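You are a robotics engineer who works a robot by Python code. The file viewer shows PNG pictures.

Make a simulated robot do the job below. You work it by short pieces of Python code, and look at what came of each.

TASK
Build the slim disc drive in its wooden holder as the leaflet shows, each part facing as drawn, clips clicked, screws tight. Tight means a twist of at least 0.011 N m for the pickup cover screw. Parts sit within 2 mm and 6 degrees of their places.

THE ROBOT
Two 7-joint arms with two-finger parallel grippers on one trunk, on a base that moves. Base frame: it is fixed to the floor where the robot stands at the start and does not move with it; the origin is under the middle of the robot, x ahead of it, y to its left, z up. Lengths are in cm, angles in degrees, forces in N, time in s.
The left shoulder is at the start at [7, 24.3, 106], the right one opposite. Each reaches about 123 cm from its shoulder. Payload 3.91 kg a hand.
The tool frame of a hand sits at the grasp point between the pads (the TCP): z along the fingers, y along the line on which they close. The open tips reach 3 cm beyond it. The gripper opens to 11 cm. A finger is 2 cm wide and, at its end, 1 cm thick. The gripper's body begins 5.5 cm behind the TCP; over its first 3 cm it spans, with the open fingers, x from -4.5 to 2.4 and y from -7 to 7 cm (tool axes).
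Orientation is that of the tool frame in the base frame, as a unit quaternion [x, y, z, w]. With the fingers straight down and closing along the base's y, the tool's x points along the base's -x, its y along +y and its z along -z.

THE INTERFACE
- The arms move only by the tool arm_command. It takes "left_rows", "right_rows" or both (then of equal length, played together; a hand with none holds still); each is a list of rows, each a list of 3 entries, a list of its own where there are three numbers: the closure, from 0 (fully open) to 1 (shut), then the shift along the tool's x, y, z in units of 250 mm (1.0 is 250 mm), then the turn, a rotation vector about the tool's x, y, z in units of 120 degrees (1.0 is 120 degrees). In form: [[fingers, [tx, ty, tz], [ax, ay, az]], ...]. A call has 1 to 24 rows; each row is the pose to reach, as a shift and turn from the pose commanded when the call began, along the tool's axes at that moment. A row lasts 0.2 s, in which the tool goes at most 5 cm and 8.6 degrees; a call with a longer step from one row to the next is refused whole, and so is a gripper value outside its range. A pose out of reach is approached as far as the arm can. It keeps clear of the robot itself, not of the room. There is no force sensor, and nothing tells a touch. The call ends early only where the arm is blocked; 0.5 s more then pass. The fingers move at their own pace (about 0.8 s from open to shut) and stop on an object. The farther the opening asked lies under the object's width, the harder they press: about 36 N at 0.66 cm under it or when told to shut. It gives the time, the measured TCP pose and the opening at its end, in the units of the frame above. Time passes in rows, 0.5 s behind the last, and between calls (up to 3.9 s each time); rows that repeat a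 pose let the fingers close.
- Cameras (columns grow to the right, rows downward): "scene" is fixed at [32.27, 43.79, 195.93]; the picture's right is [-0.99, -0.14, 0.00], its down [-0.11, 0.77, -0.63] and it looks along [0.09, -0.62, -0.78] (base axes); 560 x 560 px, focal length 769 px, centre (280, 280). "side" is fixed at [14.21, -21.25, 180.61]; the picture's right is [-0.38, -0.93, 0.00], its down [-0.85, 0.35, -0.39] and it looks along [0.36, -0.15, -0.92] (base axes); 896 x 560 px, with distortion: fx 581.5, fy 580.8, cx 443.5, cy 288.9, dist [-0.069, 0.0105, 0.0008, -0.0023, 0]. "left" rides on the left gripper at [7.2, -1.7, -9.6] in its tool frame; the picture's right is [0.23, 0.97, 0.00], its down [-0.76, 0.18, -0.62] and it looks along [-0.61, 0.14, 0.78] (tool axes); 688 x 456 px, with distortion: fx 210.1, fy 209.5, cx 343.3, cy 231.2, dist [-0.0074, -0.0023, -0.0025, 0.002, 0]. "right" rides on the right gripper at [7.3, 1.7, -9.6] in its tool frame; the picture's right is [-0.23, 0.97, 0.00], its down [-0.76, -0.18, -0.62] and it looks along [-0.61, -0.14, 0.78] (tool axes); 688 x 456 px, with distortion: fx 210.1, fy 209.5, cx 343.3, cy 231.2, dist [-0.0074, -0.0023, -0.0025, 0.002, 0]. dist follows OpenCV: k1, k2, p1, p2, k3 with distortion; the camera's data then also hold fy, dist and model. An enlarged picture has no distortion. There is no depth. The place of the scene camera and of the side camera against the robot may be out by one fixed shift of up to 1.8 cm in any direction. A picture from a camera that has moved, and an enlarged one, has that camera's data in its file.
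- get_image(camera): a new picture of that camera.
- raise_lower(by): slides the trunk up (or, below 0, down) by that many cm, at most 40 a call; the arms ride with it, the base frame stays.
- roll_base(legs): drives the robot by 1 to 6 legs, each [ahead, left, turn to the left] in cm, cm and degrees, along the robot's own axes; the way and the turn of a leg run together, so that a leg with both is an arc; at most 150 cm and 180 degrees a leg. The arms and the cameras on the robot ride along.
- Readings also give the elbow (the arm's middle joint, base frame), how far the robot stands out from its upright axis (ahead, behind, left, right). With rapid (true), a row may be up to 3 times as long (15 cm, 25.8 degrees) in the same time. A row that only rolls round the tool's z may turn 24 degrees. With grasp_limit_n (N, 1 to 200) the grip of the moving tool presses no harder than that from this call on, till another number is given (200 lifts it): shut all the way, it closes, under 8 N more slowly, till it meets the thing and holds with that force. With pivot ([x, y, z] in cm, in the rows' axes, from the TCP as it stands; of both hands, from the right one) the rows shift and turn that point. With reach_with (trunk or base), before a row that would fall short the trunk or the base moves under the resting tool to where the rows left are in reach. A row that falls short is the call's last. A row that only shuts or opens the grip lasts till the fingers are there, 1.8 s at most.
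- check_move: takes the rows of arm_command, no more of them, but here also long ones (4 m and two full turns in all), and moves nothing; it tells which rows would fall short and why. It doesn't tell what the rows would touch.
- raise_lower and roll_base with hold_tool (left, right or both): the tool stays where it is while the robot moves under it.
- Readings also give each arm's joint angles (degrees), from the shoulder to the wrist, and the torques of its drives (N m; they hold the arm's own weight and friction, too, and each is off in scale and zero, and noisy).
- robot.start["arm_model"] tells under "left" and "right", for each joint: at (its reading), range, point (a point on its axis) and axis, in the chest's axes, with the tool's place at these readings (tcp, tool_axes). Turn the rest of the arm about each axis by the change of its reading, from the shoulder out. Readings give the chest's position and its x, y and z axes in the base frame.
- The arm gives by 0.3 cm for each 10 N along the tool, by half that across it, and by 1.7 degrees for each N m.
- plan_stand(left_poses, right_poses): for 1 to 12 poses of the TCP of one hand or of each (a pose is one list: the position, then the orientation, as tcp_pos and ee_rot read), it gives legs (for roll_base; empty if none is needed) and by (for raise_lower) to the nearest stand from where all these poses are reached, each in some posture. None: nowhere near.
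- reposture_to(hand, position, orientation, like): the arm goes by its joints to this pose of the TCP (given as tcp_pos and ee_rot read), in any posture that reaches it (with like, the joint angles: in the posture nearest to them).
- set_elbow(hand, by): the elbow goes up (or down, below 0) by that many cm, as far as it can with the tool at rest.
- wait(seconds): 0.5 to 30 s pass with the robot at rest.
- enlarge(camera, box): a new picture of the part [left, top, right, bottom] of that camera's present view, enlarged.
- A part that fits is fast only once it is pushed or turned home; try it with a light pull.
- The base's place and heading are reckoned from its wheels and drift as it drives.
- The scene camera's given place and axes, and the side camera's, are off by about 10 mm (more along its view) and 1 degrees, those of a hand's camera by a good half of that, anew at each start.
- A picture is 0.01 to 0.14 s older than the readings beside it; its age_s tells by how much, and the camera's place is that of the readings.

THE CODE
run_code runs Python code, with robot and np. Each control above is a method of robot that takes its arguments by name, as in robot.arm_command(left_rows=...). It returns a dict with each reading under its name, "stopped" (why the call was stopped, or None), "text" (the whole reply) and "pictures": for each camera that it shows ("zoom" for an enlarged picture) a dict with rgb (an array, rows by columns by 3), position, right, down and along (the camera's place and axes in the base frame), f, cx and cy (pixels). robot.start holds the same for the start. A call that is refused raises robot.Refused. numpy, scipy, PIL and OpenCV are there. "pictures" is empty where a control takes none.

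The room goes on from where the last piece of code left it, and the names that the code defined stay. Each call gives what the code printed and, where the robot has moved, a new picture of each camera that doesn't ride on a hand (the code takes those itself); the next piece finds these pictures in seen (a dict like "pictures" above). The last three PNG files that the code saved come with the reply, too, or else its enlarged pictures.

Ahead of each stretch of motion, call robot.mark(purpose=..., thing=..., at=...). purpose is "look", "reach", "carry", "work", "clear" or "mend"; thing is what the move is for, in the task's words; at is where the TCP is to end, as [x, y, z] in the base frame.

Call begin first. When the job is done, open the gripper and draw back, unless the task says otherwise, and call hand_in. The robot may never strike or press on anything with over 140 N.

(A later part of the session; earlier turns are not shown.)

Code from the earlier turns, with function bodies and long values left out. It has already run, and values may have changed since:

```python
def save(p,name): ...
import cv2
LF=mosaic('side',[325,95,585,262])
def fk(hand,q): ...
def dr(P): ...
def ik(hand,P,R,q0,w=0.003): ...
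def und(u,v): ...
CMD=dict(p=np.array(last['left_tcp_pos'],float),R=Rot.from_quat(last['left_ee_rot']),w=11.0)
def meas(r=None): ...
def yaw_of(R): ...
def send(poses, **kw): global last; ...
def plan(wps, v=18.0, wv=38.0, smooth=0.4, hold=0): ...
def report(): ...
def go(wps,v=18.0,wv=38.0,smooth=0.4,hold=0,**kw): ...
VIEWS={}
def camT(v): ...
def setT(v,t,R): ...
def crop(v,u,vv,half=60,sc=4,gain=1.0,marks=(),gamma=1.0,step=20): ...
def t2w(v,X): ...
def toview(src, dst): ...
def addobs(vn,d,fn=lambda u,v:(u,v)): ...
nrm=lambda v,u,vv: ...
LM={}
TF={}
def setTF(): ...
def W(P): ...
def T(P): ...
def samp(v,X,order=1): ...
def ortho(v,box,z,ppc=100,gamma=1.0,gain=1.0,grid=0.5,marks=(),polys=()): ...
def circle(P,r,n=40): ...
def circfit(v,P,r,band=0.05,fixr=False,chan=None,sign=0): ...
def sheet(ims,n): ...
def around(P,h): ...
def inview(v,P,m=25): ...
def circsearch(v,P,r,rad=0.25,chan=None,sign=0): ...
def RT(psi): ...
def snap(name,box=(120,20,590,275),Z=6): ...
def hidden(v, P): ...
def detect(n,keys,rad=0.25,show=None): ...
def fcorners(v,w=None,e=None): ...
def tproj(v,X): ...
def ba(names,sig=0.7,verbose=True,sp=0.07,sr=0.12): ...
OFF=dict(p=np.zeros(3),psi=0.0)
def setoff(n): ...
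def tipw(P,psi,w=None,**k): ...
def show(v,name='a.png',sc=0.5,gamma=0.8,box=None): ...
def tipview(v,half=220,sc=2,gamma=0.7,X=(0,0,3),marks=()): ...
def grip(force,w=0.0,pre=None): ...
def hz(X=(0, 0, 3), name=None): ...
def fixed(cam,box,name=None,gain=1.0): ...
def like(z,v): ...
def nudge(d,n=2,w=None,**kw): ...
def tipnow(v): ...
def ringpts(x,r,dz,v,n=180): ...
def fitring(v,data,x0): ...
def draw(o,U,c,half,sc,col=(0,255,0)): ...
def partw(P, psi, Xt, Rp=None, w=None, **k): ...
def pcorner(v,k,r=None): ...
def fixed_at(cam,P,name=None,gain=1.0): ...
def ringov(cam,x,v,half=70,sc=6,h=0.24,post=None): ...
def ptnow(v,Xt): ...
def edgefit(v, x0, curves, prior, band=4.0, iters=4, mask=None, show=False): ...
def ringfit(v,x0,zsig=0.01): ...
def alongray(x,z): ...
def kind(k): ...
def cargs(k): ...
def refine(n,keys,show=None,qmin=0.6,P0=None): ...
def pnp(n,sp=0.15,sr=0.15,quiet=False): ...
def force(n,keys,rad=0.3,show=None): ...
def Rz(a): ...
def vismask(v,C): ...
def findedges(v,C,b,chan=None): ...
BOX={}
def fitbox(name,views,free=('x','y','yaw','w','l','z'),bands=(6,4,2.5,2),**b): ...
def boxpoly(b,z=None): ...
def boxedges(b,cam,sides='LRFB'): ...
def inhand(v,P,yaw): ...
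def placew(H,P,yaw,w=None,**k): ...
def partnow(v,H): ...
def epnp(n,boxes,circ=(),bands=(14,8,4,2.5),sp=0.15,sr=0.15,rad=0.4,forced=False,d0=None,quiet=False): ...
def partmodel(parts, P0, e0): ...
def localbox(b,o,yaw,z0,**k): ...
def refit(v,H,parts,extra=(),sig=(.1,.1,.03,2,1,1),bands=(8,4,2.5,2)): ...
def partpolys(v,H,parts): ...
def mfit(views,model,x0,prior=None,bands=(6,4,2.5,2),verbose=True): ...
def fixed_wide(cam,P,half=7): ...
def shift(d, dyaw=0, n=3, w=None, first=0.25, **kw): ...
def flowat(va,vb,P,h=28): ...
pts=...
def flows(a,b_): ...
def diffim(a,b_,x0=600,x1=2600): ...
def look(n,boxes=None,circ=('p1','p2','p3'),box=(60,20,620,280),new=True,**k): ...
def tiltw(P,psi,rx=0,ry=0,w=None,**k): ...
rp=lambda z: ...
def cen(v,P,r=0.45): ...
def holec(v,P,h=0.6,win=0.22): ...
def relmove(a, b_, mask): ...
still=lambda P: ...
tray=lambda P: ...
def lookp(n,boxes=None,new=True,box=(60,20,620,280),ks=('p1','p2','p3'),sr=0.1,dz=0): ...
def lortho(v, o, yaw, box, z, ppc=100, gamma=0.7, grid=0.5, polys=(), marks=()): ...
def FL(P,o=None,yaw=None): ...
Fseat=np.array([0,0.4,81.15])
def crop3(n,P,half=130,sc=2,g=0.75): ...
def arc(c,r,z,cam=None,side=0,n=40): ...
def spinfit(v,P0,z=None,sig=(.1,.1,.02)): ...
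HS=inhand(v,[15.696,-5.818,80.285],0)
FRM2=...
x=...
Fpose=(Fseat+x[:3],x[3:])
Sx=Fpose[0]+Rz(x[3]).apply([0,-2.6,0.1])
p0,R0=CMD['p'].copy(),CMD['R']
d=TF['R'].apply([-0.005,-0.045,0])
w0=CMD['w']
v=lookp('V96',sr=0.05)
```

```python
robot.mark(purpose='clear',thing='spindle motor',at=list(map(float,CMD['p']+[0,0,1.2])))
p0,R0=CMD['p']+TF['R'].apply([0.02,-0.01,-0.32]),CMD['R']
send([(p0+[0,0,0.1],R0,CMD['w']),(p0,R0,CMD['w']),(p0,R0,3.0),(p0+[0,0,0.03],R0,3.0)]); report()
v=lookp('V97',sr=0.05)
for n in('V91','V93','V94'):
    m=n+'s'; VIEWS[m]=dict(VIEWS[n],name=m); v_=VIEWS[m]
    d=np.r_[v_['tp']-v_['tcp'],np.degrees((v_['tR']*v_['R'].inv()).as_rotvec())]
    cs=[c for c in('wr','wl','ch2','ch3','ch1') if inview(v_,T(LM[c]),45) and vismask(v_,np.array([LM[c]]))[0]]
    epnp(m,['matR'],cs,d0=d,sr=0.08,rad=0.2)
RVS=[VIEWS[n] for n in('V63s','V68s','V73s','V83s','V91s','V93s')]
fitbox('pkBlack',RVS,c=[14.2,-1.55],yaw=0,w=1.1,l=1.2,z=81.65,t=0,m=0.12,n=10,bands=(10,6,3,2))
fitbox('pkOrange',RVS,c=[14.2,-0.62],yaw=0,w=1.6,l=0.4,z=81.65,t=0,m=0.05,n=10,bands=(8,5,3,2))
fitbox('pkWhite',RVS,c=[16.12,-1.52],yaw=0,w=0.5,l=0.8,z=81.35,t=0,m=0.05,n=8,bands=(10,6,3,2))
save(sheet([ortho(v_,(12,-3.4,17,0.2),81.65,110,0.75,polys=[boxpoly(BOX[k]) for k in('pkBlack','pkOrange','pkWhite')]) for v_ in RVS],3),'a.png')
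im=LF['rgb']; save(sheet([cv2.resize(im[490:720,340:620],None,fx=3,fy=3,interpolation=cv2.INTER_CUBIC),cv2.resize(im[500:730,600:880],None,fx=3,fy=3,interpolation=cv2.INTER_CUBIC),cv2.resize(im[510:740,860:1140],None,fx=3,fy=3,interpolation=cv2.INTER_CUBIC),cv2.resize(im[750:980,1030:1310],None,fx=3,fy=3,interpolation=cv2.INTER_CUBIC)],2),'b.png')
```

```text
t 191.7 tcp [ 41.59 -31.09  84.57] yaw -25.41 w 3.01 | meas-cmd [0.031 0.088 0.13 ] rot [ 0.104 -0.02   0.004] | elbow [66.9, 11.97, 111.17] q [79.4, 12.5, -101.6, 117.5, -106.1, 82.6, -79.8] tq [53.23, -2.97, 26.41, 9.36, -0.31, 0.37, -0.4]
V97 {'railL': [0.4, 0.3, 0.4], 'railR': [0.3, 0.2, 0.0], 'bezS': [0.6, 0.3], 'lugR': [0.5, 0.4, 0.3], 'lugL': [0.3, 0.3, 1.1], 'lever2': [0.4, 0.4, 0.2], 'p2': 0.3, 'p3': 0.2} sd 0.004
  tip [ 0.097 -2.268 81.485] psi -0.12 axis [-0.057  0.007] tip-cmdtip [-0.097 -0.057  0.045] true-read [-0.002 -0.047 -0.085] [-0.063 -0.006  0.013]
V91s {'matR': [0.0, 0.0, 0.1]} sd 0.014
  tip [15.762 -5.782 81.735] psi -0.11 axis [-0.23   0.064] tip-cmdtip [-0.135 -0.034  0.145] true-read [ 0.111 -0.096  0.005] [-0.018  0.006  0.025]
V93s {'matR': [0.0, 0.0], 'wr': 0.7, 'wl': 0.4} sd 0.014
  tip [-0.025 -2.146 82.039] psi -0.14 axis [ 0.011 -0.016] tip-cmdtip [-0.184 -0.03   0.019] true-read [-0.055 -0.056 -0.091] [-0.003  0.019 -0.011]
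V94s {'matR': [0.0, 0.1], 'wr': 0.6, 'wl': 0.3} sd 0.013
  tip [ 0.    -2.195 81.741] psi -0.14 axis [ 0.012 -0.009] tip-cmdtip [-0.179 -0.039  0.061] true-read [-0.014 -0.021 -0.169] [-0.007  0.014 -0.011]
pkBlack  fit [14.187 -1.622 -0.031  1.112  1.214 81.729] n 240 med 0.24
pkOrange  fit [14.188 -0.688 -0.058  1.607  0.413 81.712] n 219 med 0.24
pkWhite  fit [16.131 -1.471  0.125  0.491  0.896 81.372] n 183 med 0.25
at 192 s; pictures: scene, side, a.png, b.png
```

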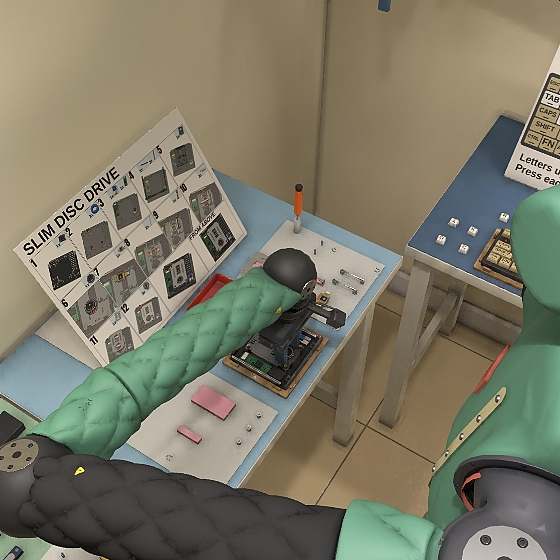

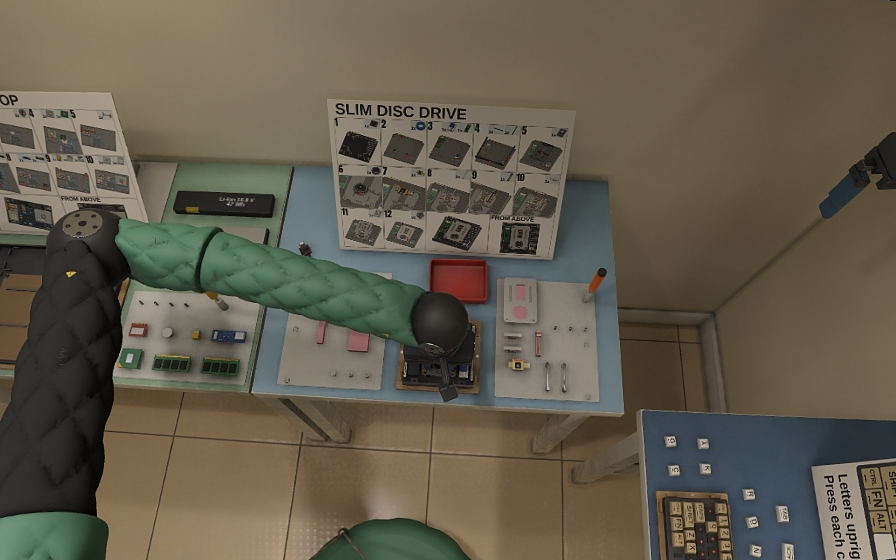

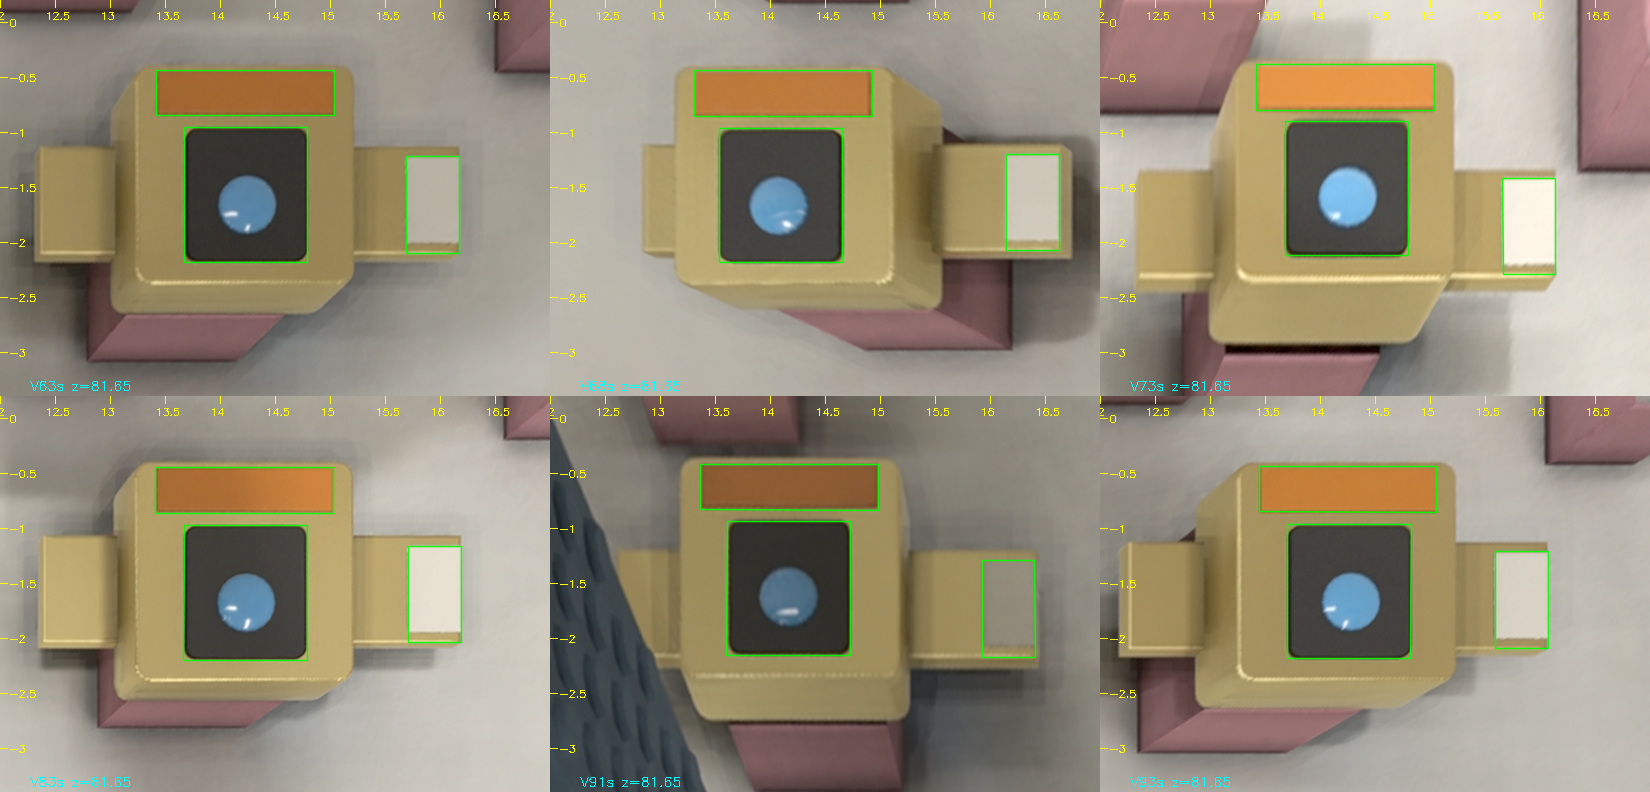

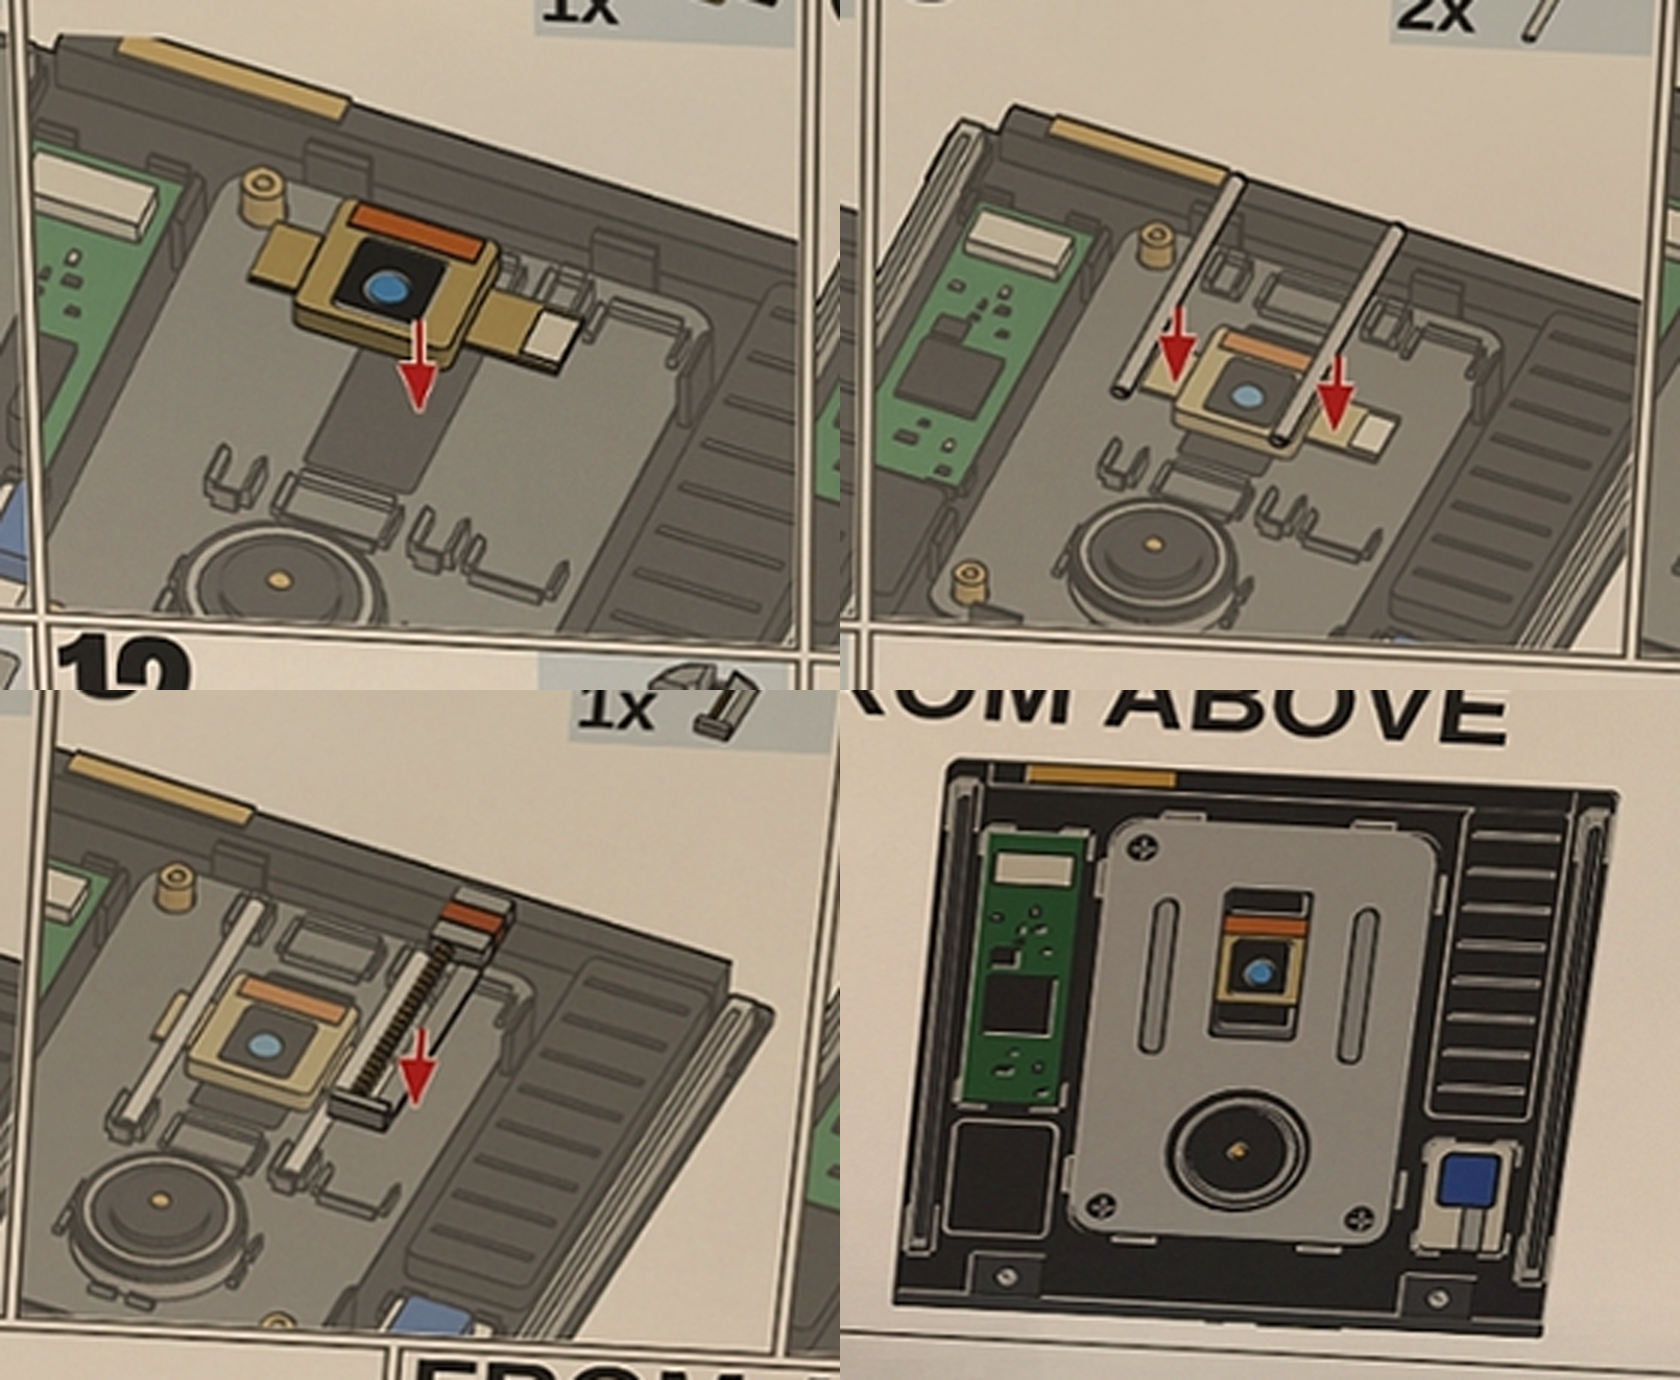

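```python
im=LF['rgb']; sc=8; x0,y0=1090,780
c=cv2.resize(im[y0:y0+160,x0:x0+160],None,fx=sc,fy=sc,interpolation=cv2.INTER_CUBIC)
def blob(im,u,v_,r,score):
    u,v_=int(u),int(v_); pa=im[v_-r:v_+r+1,u-r:u+r+1].astype(float); s=score(pa); s=np.clip(s-(s.min()+s.max())/2,0,None)
    yy,xx=np.mgrid[-r:r+1,-r:r+1]; s*=(np.hypot(xx,yy)<=r); return np.array([u+(s*xx).sum()/s.sum(),v_+(s*yy).sum()/s.sum()])
to=lambda U,V:(1030+(U-840)/3,750+(V-690)/3)
dark=lambda p:-p.sum(2)
A=[blob(im,*to(1142,847),7,dark),blob(im,*to(1100,1205),7,dark),blob(im,*to(1360,1219),7,dark),blob(im,*to(1238,1151),5,lambda p:p[...,0]),blob(im,*to(1007,1277),5,lambda p:p[...,0]),blob(im,*to(1437,1298),5,lambda p:p[...,0])]
B=[[-2.5,4.4],[-2.5,-3.6],[2.5,-3.6],[0,-2.2],[-4.2,-5.3],[4.2,-5.3]]
lens=blob(im,*to(1260,972),7,lambda p:p[...,2]-p[...,0])
# corners of the rails' stripes give the far right a hold
A2=A+[np.array(to(1597,812)),np.array(to(965,778))]; B2=B+[[5.95,5.6],[-5.95,5.6]]
for AA,BB in((A,B),(A2,B2)):
    Hh,_=cv2.findHomography(np.float32(AA),np.float32(BB)); tr=lambda u:cv2.perspectiveTransform(np.float32([[u]]),Hh)[0,0]
    print('res',np.round([tr(a)-b for a,b in zip(AA,BB)],2).tolist(),'lens',tr(lens),'window',tr(to(1266,889)),tr(to(1251,1038)),'body',tr(to(1263,917)),tr(to(1256,1003)))
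S=np.array([[100,0,700],[0,-100,700],[0,0,1.]])
o=cv2.warpPerspective(im,S@Hh,(1400,1400),flags=cv2.INTER_CUBIC)
for y in(0.6,1.1,2.1,3.1,3.6): cv2.line(o,(560,int(700-100*y)),(600,int(700-100*y)),(0,255,0),1); cv2.putText(o,str(y),(525,int(704-100*y)),0,0.45,(0,255,0),1)
save(o[150:1200,350:1050],'a.png')
```

```text
res [[0.0, 0.0], [-0.02, 0.02], [-0.0, 0.01], [0.01, -0.01], [0.01, -0.01], [0.0, -0.0]] lens [0.064 1.716] window [0.014 3.535] [0.06  0.251] body [0.019 2.919] [0.078 1.026]
res [[-0.01, -0.04], [-0.02, 0.01], [-0.03, 0.04], [-0.03, 0.01], [0.04, -0.03], [0.02, -0.01], [0.01, -0.01], [0.01, 0.03]] lens [0.01  1.763] window [-0.046  3.572] [0.012 0.297] body [-0.039  2.961] [0.027 1.073]
at 192 s; pictures: a.png
```

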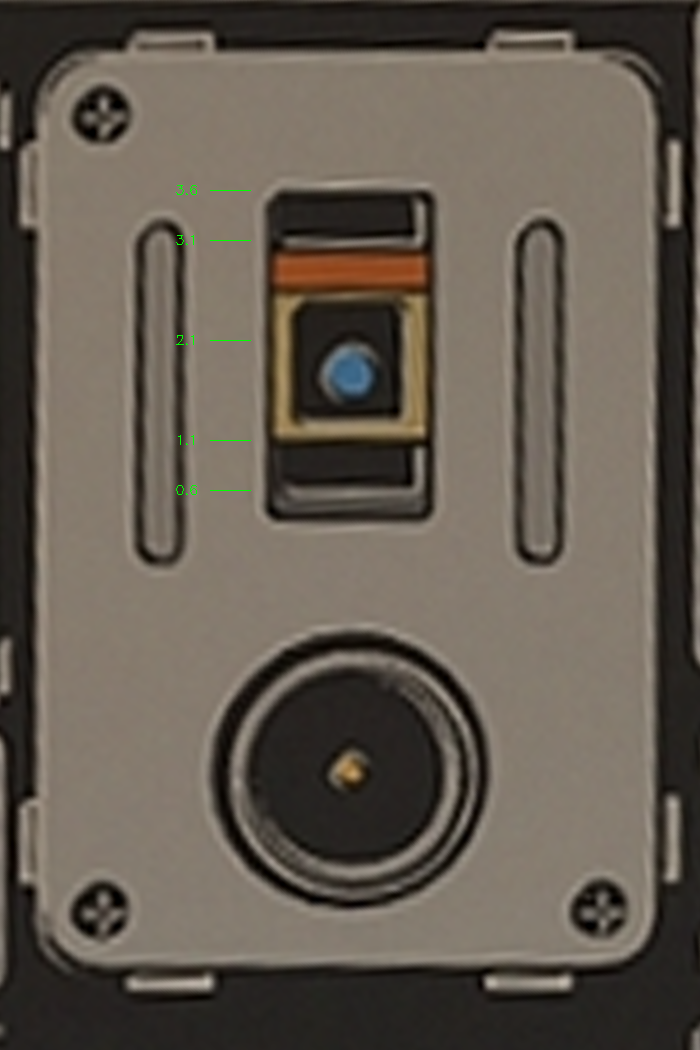

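```python
PK=np.array([14.187,-1.43,81.22])
PKM=[localbox(BOX[k],PK,0,81.22) for k in('pkBlack','pkOrange')]
p0=CMD['p'].copy(); OFF['p']=np.array([-0.16,-0.04,0.08]); OFF['psi']=-0.1
tg=tipw([PK[0],PK[1],82.1],0,2.6)
robot.mark(purpose='reach',thing='pickup',at=list(map(float,tg['p'])))
go([dict(p=p0+[0,0,1.9],v=7),tipw([PK[0]-0.5,PK[1],83.3],0,2.6),dict(tg,v=5)])
v=snap('V98',(60,20,620,280)); epnp('V98',['matR','pkBlack','pkOrange'],['wr'],sr=0.08)
show(v,'a.png',0.45)
```

```text
t 194.2 tcp [ 36.26 -44.4   84.98] yaw -25.29 w 2.61 | meas-cmd [ 0.001 -0.074 -0.04 ] rot [ 0.249  0.062 -0.12 ] | elbow [62.57, -1.72, 110.31] q [78.1, -2.3, -99.4, 104.0, -104.0, 84.4, -78.9] tq [51.62, -3.97, 29.36, 7.89, -0.4, 0.11, -0.48]
V98 {'matR': [0.1, 0.1, 0.1], 'pkBlack': [0.8, 0.2, 0.1, 0.2], 'pkOrange': [0.0, 0.1, 0.2, 0.2], 'wr': 2.7} sd 0.009
  tip [14.246 -1.477 81.999] psi -0.09 axis [-0.133 -0.192] tip-cmdtip [-0.101 -0.087 -0.021] true-read [-0.16  -0.109  0.019] [-0.047  0.055 -0.066]
at 194 s; pictures: scene, side, a.png
```

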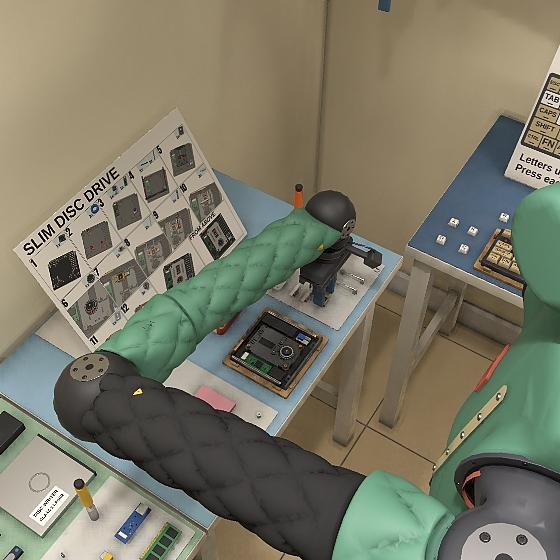

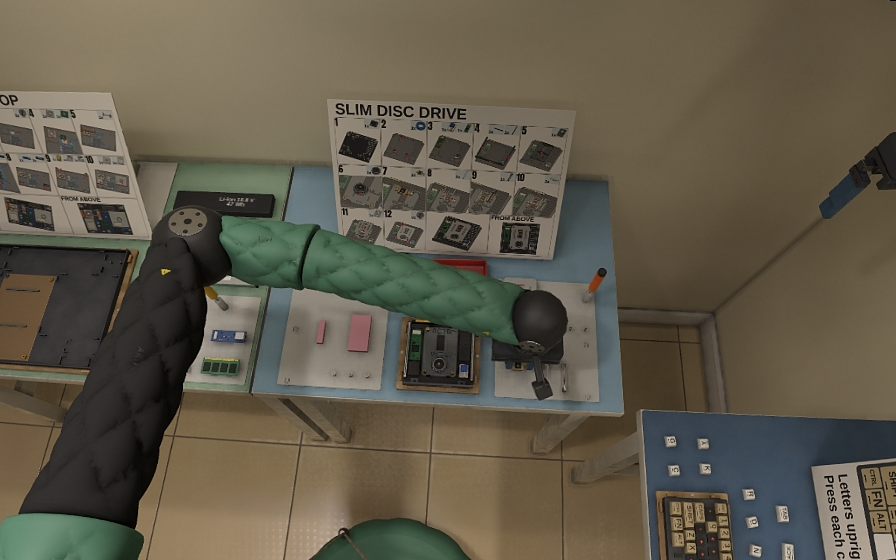

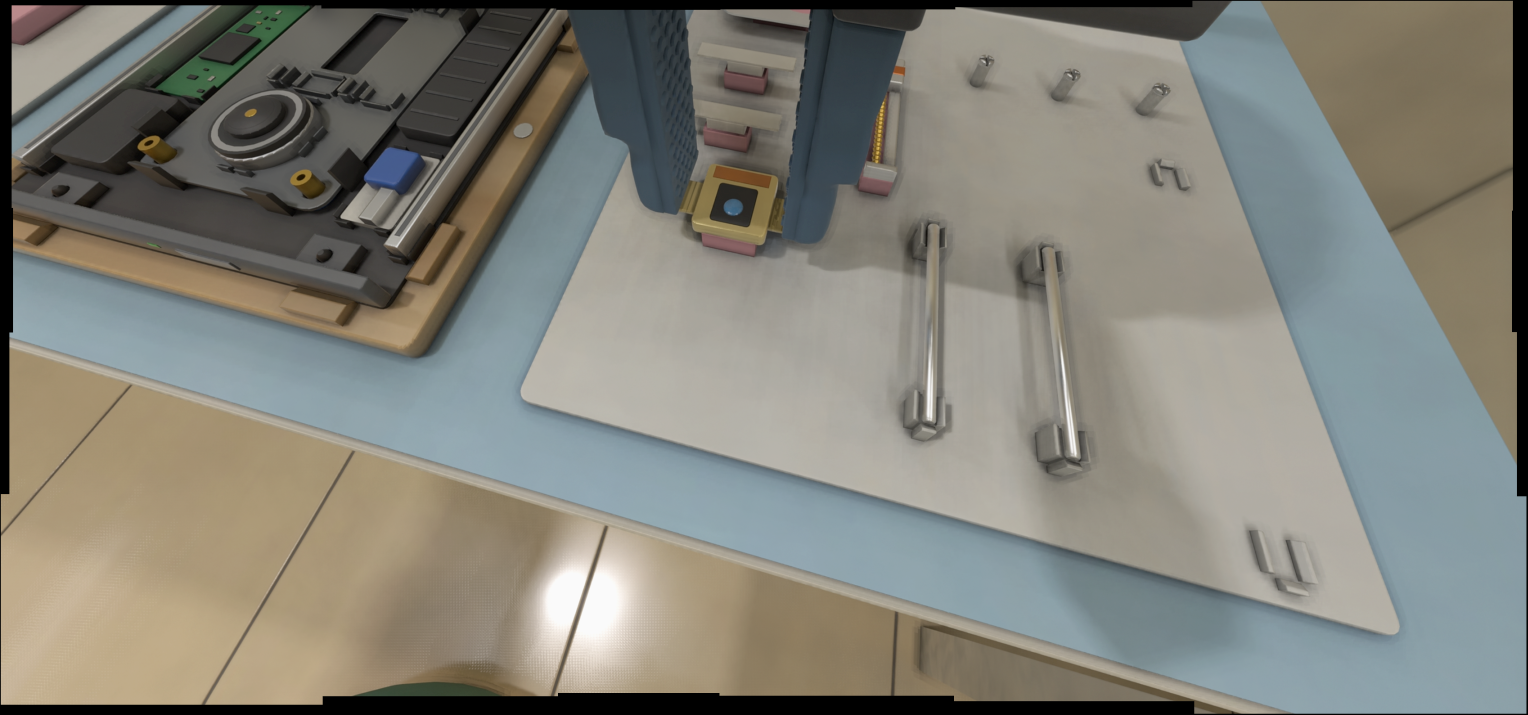

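```python
robot.mark(purpose='reach',thing='pickup',at=list(map(float,CMD['p']-[0,0,0.58])))
shift([-0.04,0.035,-0.59],0,3,w=2.45)
send([(CMD['p'],CMD['R'],1.7)],grasp_limit_n=12); report()
v=snap('V99',(60,20,620,280)); epnp('V99',['matR'],['wr'],sr=0.08)
HK=refit(v,inhand(v,PK,0),PKM,sig=(.1,.1,.01,2,.3,.3)); print(partnow(v,HK),HK[0])
save(tipview(v),'a.png')
```

```text
t 195.2 tcp [ 36.34 -44.13  84.42] yaw -25.29 w 2.52 | meas-cmd [ 0.032  0.175 -0.01 ] rot [-0.087  0.137 -0.12 ] | elbow [62.3, -1.36, 110.01] q [77.7, -2.2, -99.7, 104.0, -104.6, 83.8, -78.9] tq [53.75, -4.31, 29.17, 9.0, -0.57, 0.15, -0.29]
t 196.4 tcp [ 36.35 -44.32  84.57] yaw -25.29 w 1.94 | meas-cmd [ 0.042 -0.015  0.14 ] rot [ 0.075  0.335 -0.12 ] | elbow [62.5, -1.27, 109.81] q [77.8, -2.3, -99.6, 103.8, -104.4, 84.0, -79.1] tq [51.86, -5.09, 29.49, 8.92, -0.2, 0.46, -0.41]
V99 {'matR': [0.3, 0.1, 0.1], 'wr': 2.2} sd 0.011
  tip [14.204 -1.397 81.449] psi -0.11 axis [ 0.081 -0.308] tip-cmdtip [-0.103 -0.042  0.019] true-read [-0.103 -0.07  -0.121] [-0.018 -0.022 -0.087]
  fit [ 0.031  0.016 -0.002 -0.065 -0.047  0.009] n 68 med 0.2
(array([14.218, -1.414, 81.218]), array([-0.065, -0.047,  0.009])) [ 0.016 -0.013  3.232]
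at 196 s; pictures: scene, side, a.png
```

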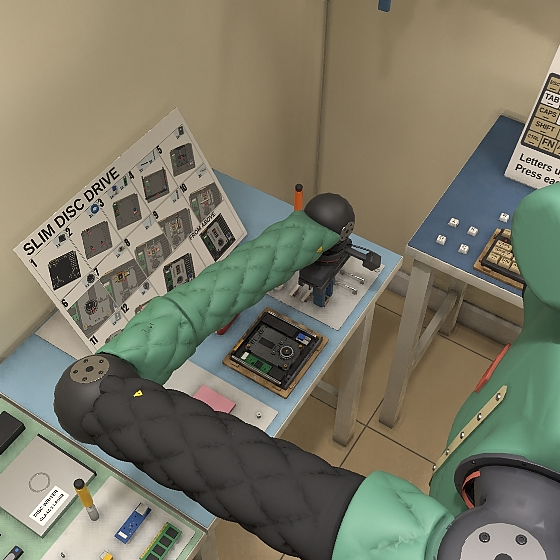

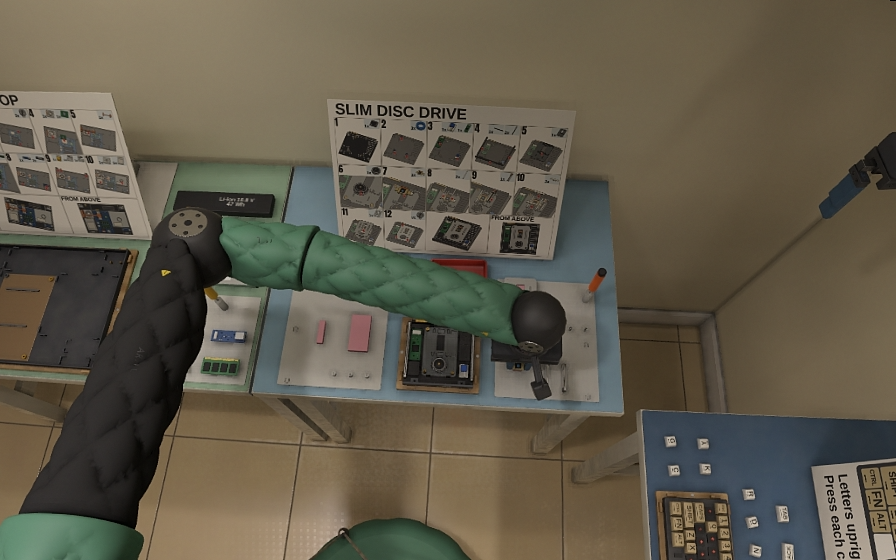

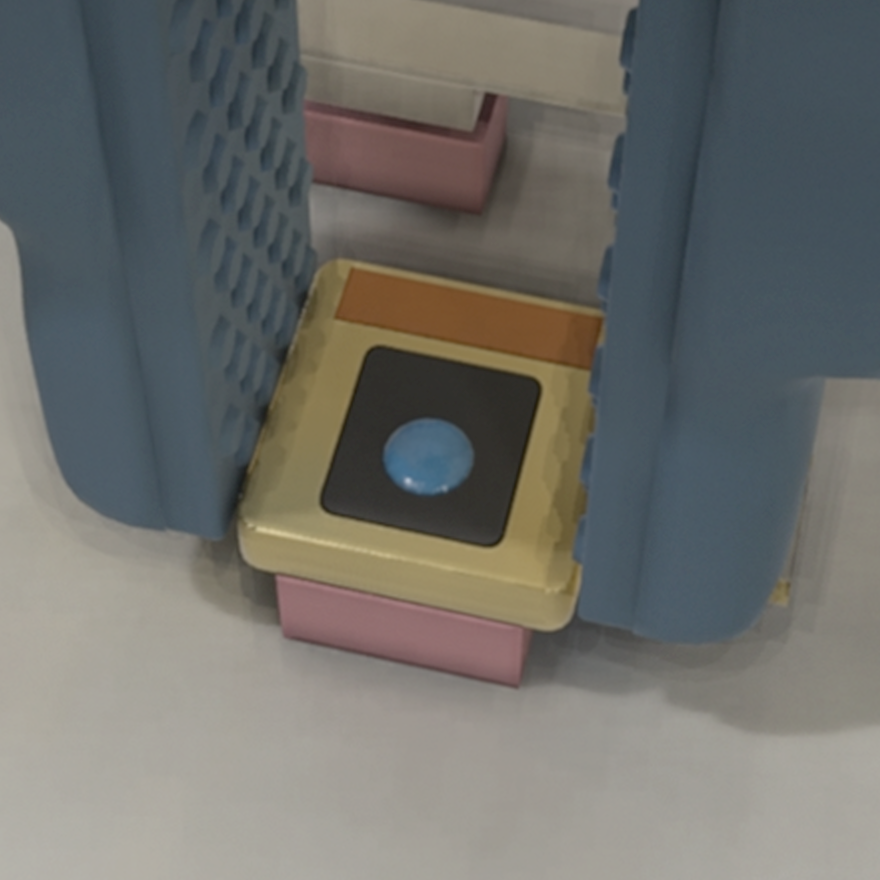

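```python
Kseat=np.array([0,2.1,81.27])
OFF['p']=np.array([-0.15,-0.06,0.04]); OFF['psi']=-0.1
tg=placew(HK,Kseat+[0,0,0.4],0)
robot.mark(purpose='carry',thing='pickup to the window of the frame',at=list(map(float,tg['p'])))
go([dict(p=CMD['p']+[0,0,1.9],v=7),placew(HK,Kseat+[0.4,-0.1,1.7],0,v=15),dict(tg,v=4)])
v=lookp('V100',sr=0.05); HK2=refit(v,HK,PKM,sig=(.1,.1,.01,2,.3,.3)); print(partnow(v,HK),partnow(v,HK2))
x=mfit([v],partmodel([dict(FRM2[1],sides='LRF'),FRM2[2],dict(FRM2[0],sides='LR')],Fseat+[0,0,0.03],np.zeros(3)),np.zeros(6),prior=lambda x:x/np.array([.05,.05,.01,1,.2,.2]),bands=(4,2.5,2))
save(ortho(v,(-3.3,-1,3.3,5.2),81.28,170,0.6,polys=[boxpoly(dict(c=[x[0],2.1+x[1]],yaw=x[3],w=1.4,l=3.0,z=81.28))]),'b.png')
```

```text
t 198.7 tcp [ 45.55 -32.88  84.92] yaw -25.29 w 1.93 | meas-cmd [-0.018  0.124  0.058] rot [-0.028  0.034 -0.078] | elbow [66.88, 12.33, 111.65] q [79.7, 13.1, -100.3, 113.1, -104.5, 82.3, -85.0] tq [53.67, -1.31, 28.38, 8.85, -0.38, 0.14, -0.3]
V100 {'railL': [0.3, 0.3, 0.3, 0.1], 'railR': [0.3, 0.3, 0.4, 0.2], 'bezS': [0.5, 0.1], 'lugR': [1.8, 0.3, 0.1], 'lugL': [0.9, 1.5, 1.1], 'lever2': [0.9, 0.6, None], 'p2': 0.5, 'p3': 0.4} sd 0.003
  tip [-0.125  2.098 81.838] psi -0.09 axis [ 0.025 -0.131] tip-cmdtip [-0.261 -0.079 -0.024] true-read [-0.156 -0.02  -0.082] [-0.042 -0.206 -0.068]
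  fit [-0.     0.001 -0.002 -0.044 -0.064 -0.003] n 68 med 0.16
(array([-0.111,  2.081, 81.606]), array([-0.046,  0.01 ,  0.186])) (array([-0.111,  2.083, 81.604]), array([-0.09 , -0.054,  0.182]))
  fit [ 0.037 -0.012 -0.007 -0.047 -0.03   0.141] n 76 med 0.24
at 199 s; pictures: scene, side, b.png
```

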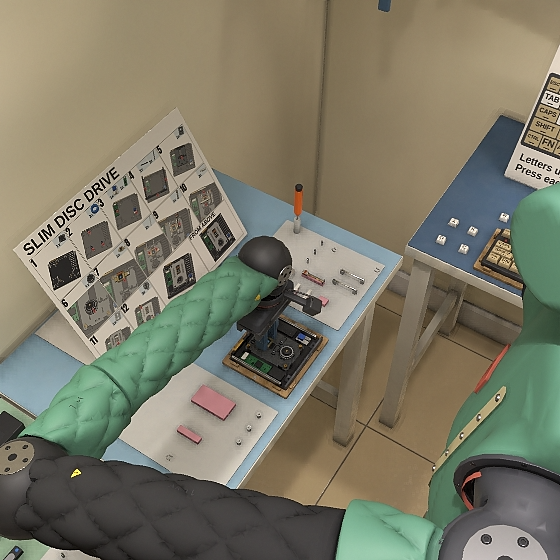

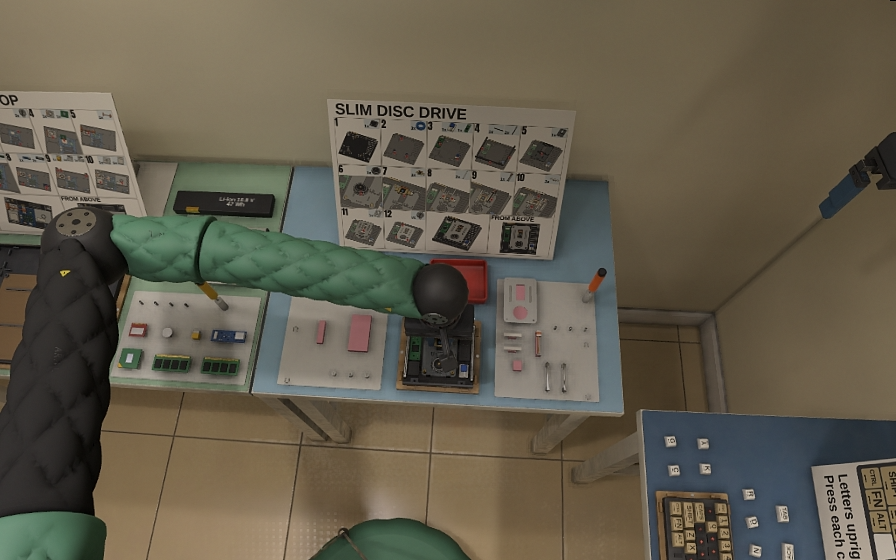

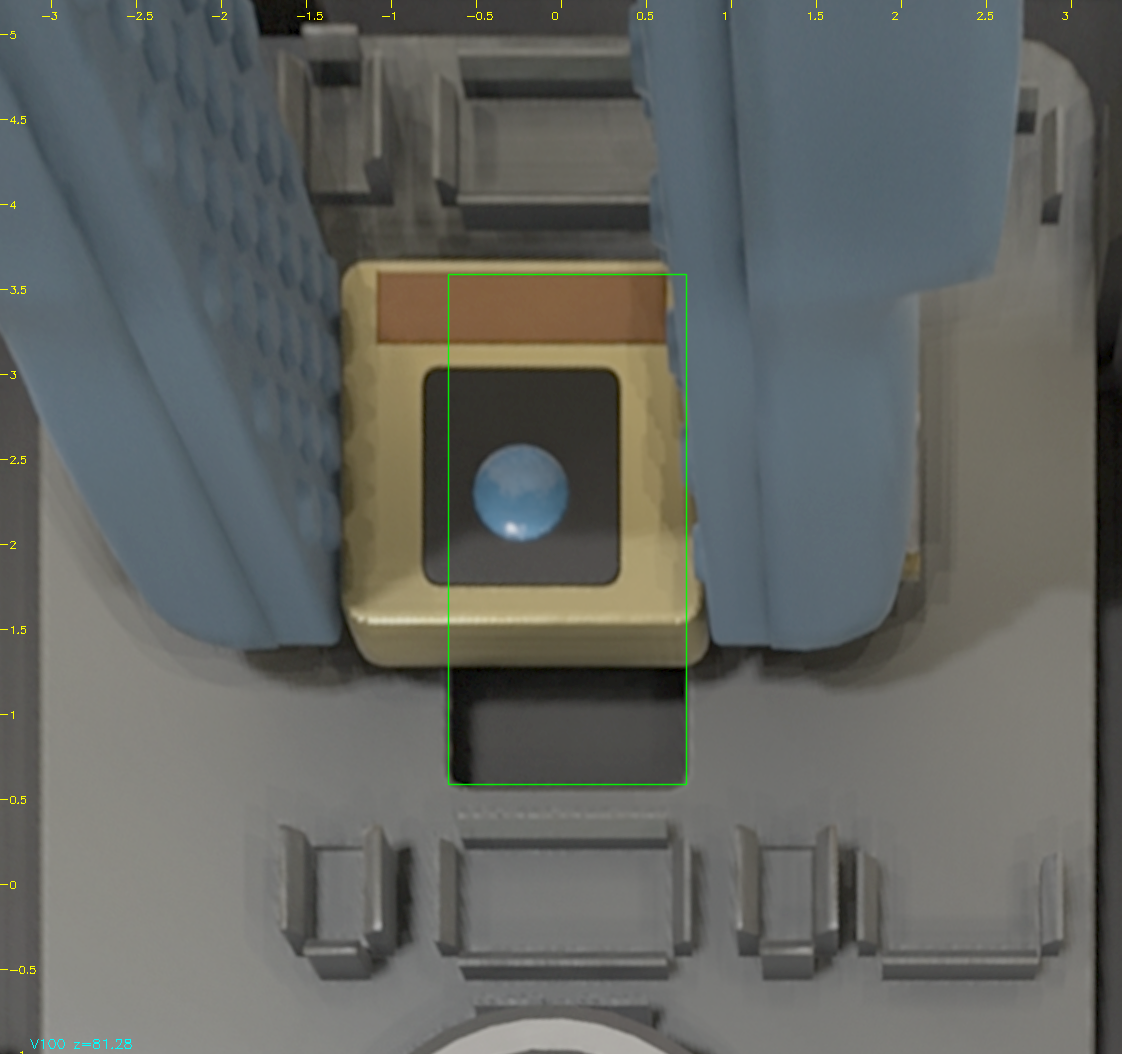

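```python
robot.mark(purpose='carry',thing='pickup into the window of the frame',at=list(map(float,CMD['p']-[0,0,0.32])))
shift([0.115,0.01,-0.27],0.05,4,first=0.1)
v=lookp('V101',sr=0.05); HK3=refit(v,HK,PKM,sig=(.1,.1,.01,2,.3,.3)); print(partnow(v,HK),partnow(v,HK3))
FRM3=[dict(FRM2[1],sides='LRF',c=[0,0.4],l=0.4,m=0.05,n=6),FRM2[2],dict(FRM2[0],sides='LR')]
def framefit(v,sig=(.05,.05,.01,1,.2,.2),parts=None):
    x=mfit([v] if isinstance(v,dict) else v,partmodel(parts or FRM3,Fseat+[0,0,0.025],np.zeros(3)),np.zeros(6),prior=lambda x:x/np.array(sig),bands=(4,2.5,2)); return x
x=framefit(v)
save(ortho(v,(-3.3,-1,3.3,5.2),81.28,170,0.6,polys=[boxpoly(dict(c=[x[0],2.1+x[1]],yaw=x[3],w=1.4,l=3.0,z=81.28))]),'b.png')
```

```text
t 199.6 tcp [ 45.62 -32.98  84.62] yaw -25.29 w 1.93 | meas-cmd [0.092 0.133 0.028] rot [-0.028  0.034 -0.128] | elbow [66.84, 12.3, 111.77] q [79.6, 12.9, -100.4, 112.8, -104.6, 82.2, -85.1] tq [53.76, -3.62, 28.35, 8.46, -0.29, 0.09, -0.52]
V101 {'railL': [0.3, 0.3, 0.3, 0.0], 'railR': [0.3, 0.3, 0.3, 0.2], 'bezS': [0.5, 0.2], 'lugR': [0.1, 0.3, 0.0], 'lugL': [0.5, 0.4, 1.2], 'lever2': [0.9, 0.6, 0.4], 'p2': 0.3, 'p3': 0.5} sd 0.003
  tip [ 0.03   2.165 81.64 ] psi -0.07 axis [ 0.042 -0.17 ] tip-cmdtip [-0.222 -0.022  0.048] true-read [-0.063 -0.056  0.02 ] [-0.041 -0.164 -0.05 ]
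  fit [ 0.     0.002 -0.002 -0.005 -0.054  0.001] n 68 med 0.17
(array([ 0.043,  2.149, 81.408]), array([-0.028, -0.007,  0.147])) (array([ 0.044,  2.15 , 81.406]), array([-0.032, -0.061,  0.147]))
  fit [ 0.036 -0.012 -0.002 -0.053  0.013  0.16 ] n 73 med 0.25
at 200 s; pictures: scene, side, b.png
```

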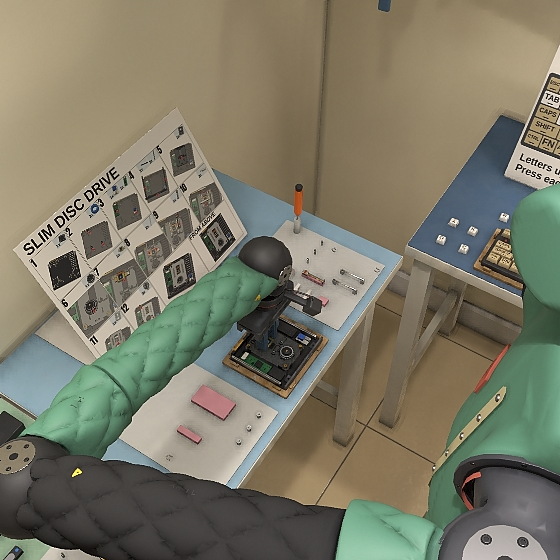

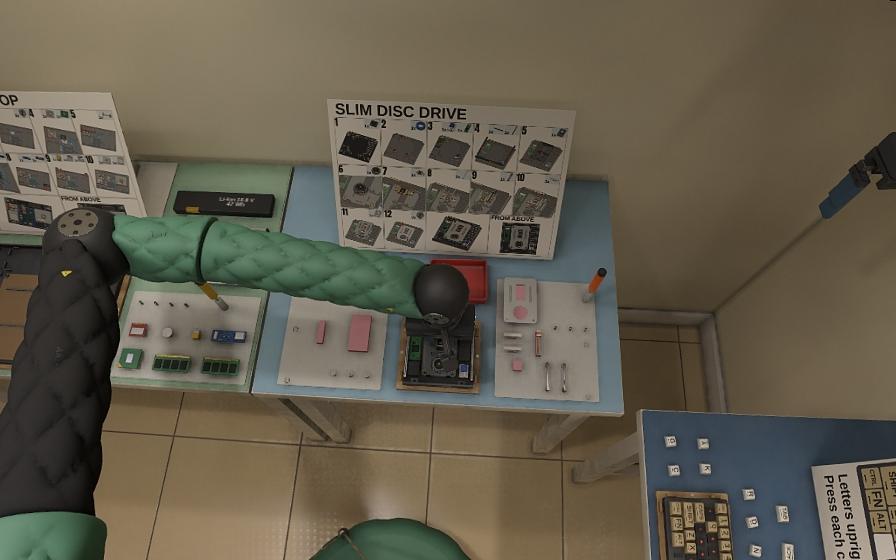

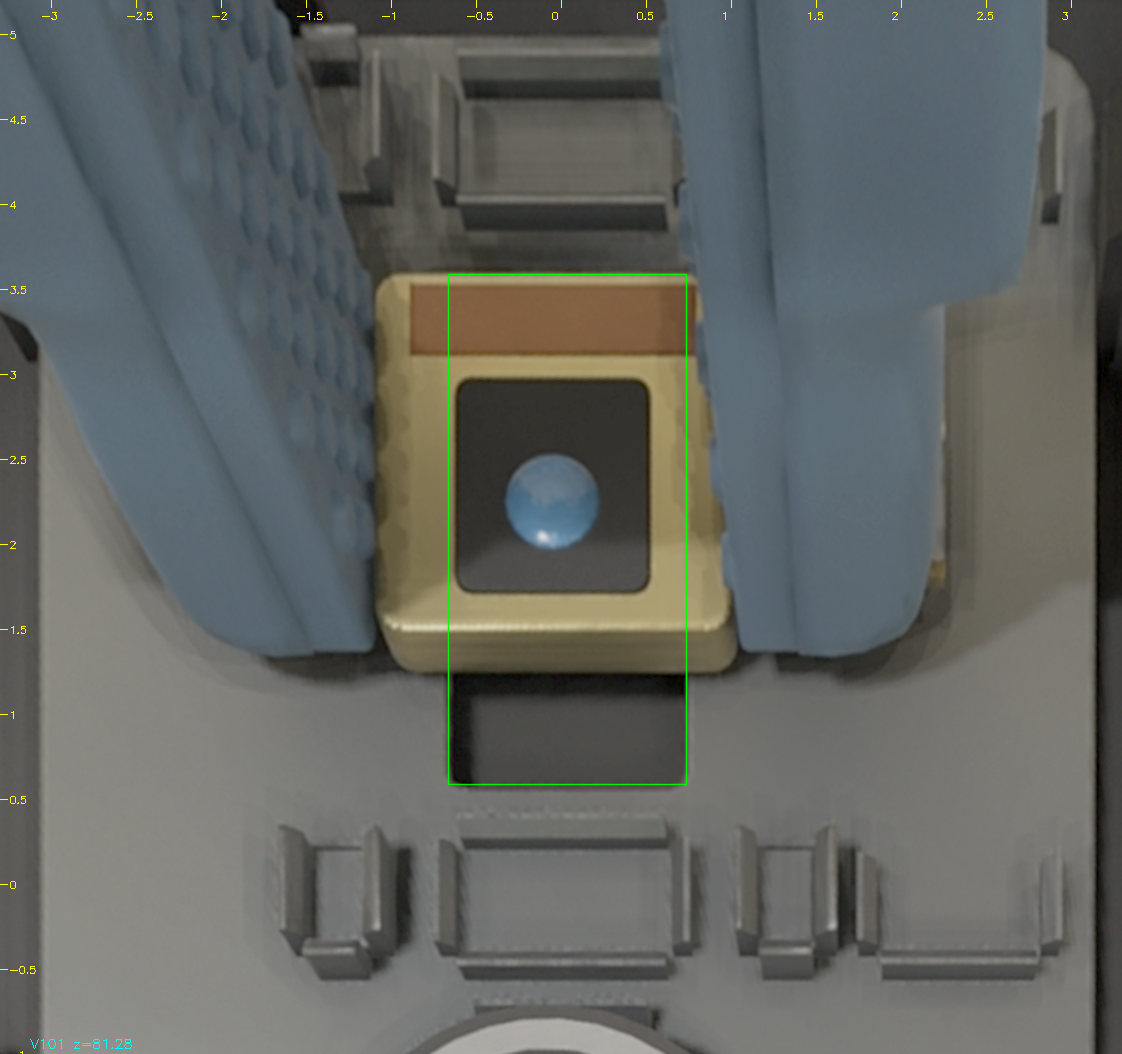

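```python
shift([-0.005,-0.045,-0.12],0,3,first=0.3)
v=lookp('V102',sr=0.05); HK3=refit(v,HK,PKM,sig=(.1,.1,.01,2,.3,.3)); print(partnow(v,HK),partnow(v,HK3)); x=framefit(v)
```

```text
t 200.7 tcp [ 45.52 -33.    84.58] yaw -25.29 w 1.93 | meas-cmd [0.031 0.089 0.108] rot [-0.028  0.034 -0.128] | elbow [66.84, 12.3, 111.77] q [79.5, 12.9, -100.5, 112.8, -104.7, 82.1, -85.0] tq [54.27, -1.84, 28.94, 9.0, -0.29, 0.02, -0.54]
V102 {'railL': [0.3, 0.3, 0.3, 0.2], 'railR': [0.3, 0.1, 0.5, 0.2], 'bezS': [0.5, 0.2], 'lugR': [0.1, 0.4, 0.1], 'lugL': [0.8, 1.7, 1.2], 'lever2': [0.8, 0.7, 0.5], 'p2': 0.5, 'p3': 0.4} sd 0.003
  tip [ 0.021  2.075 81.515] psi -0.07 axis [ 0.036 -0.133] tip-cmdtip [-0.225 -0.068  0.044] true-read [-0.132 -0.067 -0.065] [-0.051 -0.2   -0.053]
  fit [ 0.     0.001 -0.002 -0.016 -0.058 -0.011] n 67 med 0.17
(array([ 0.035,  2.058, 81.284]), array([-0.032, -0.001,  0.184])) (array([ 0.035,  2.06 , 81.281]), array([-0.047, -0.059,  0.173]))
  fit [ 0.038 -0.005 -0.002 -0.05   0.009  0.173] n 72 med 0.29
at 201 s; pictures: scene, side, 2673_zoom.png, 2674_zoom.png, 2675_zoom.png
```

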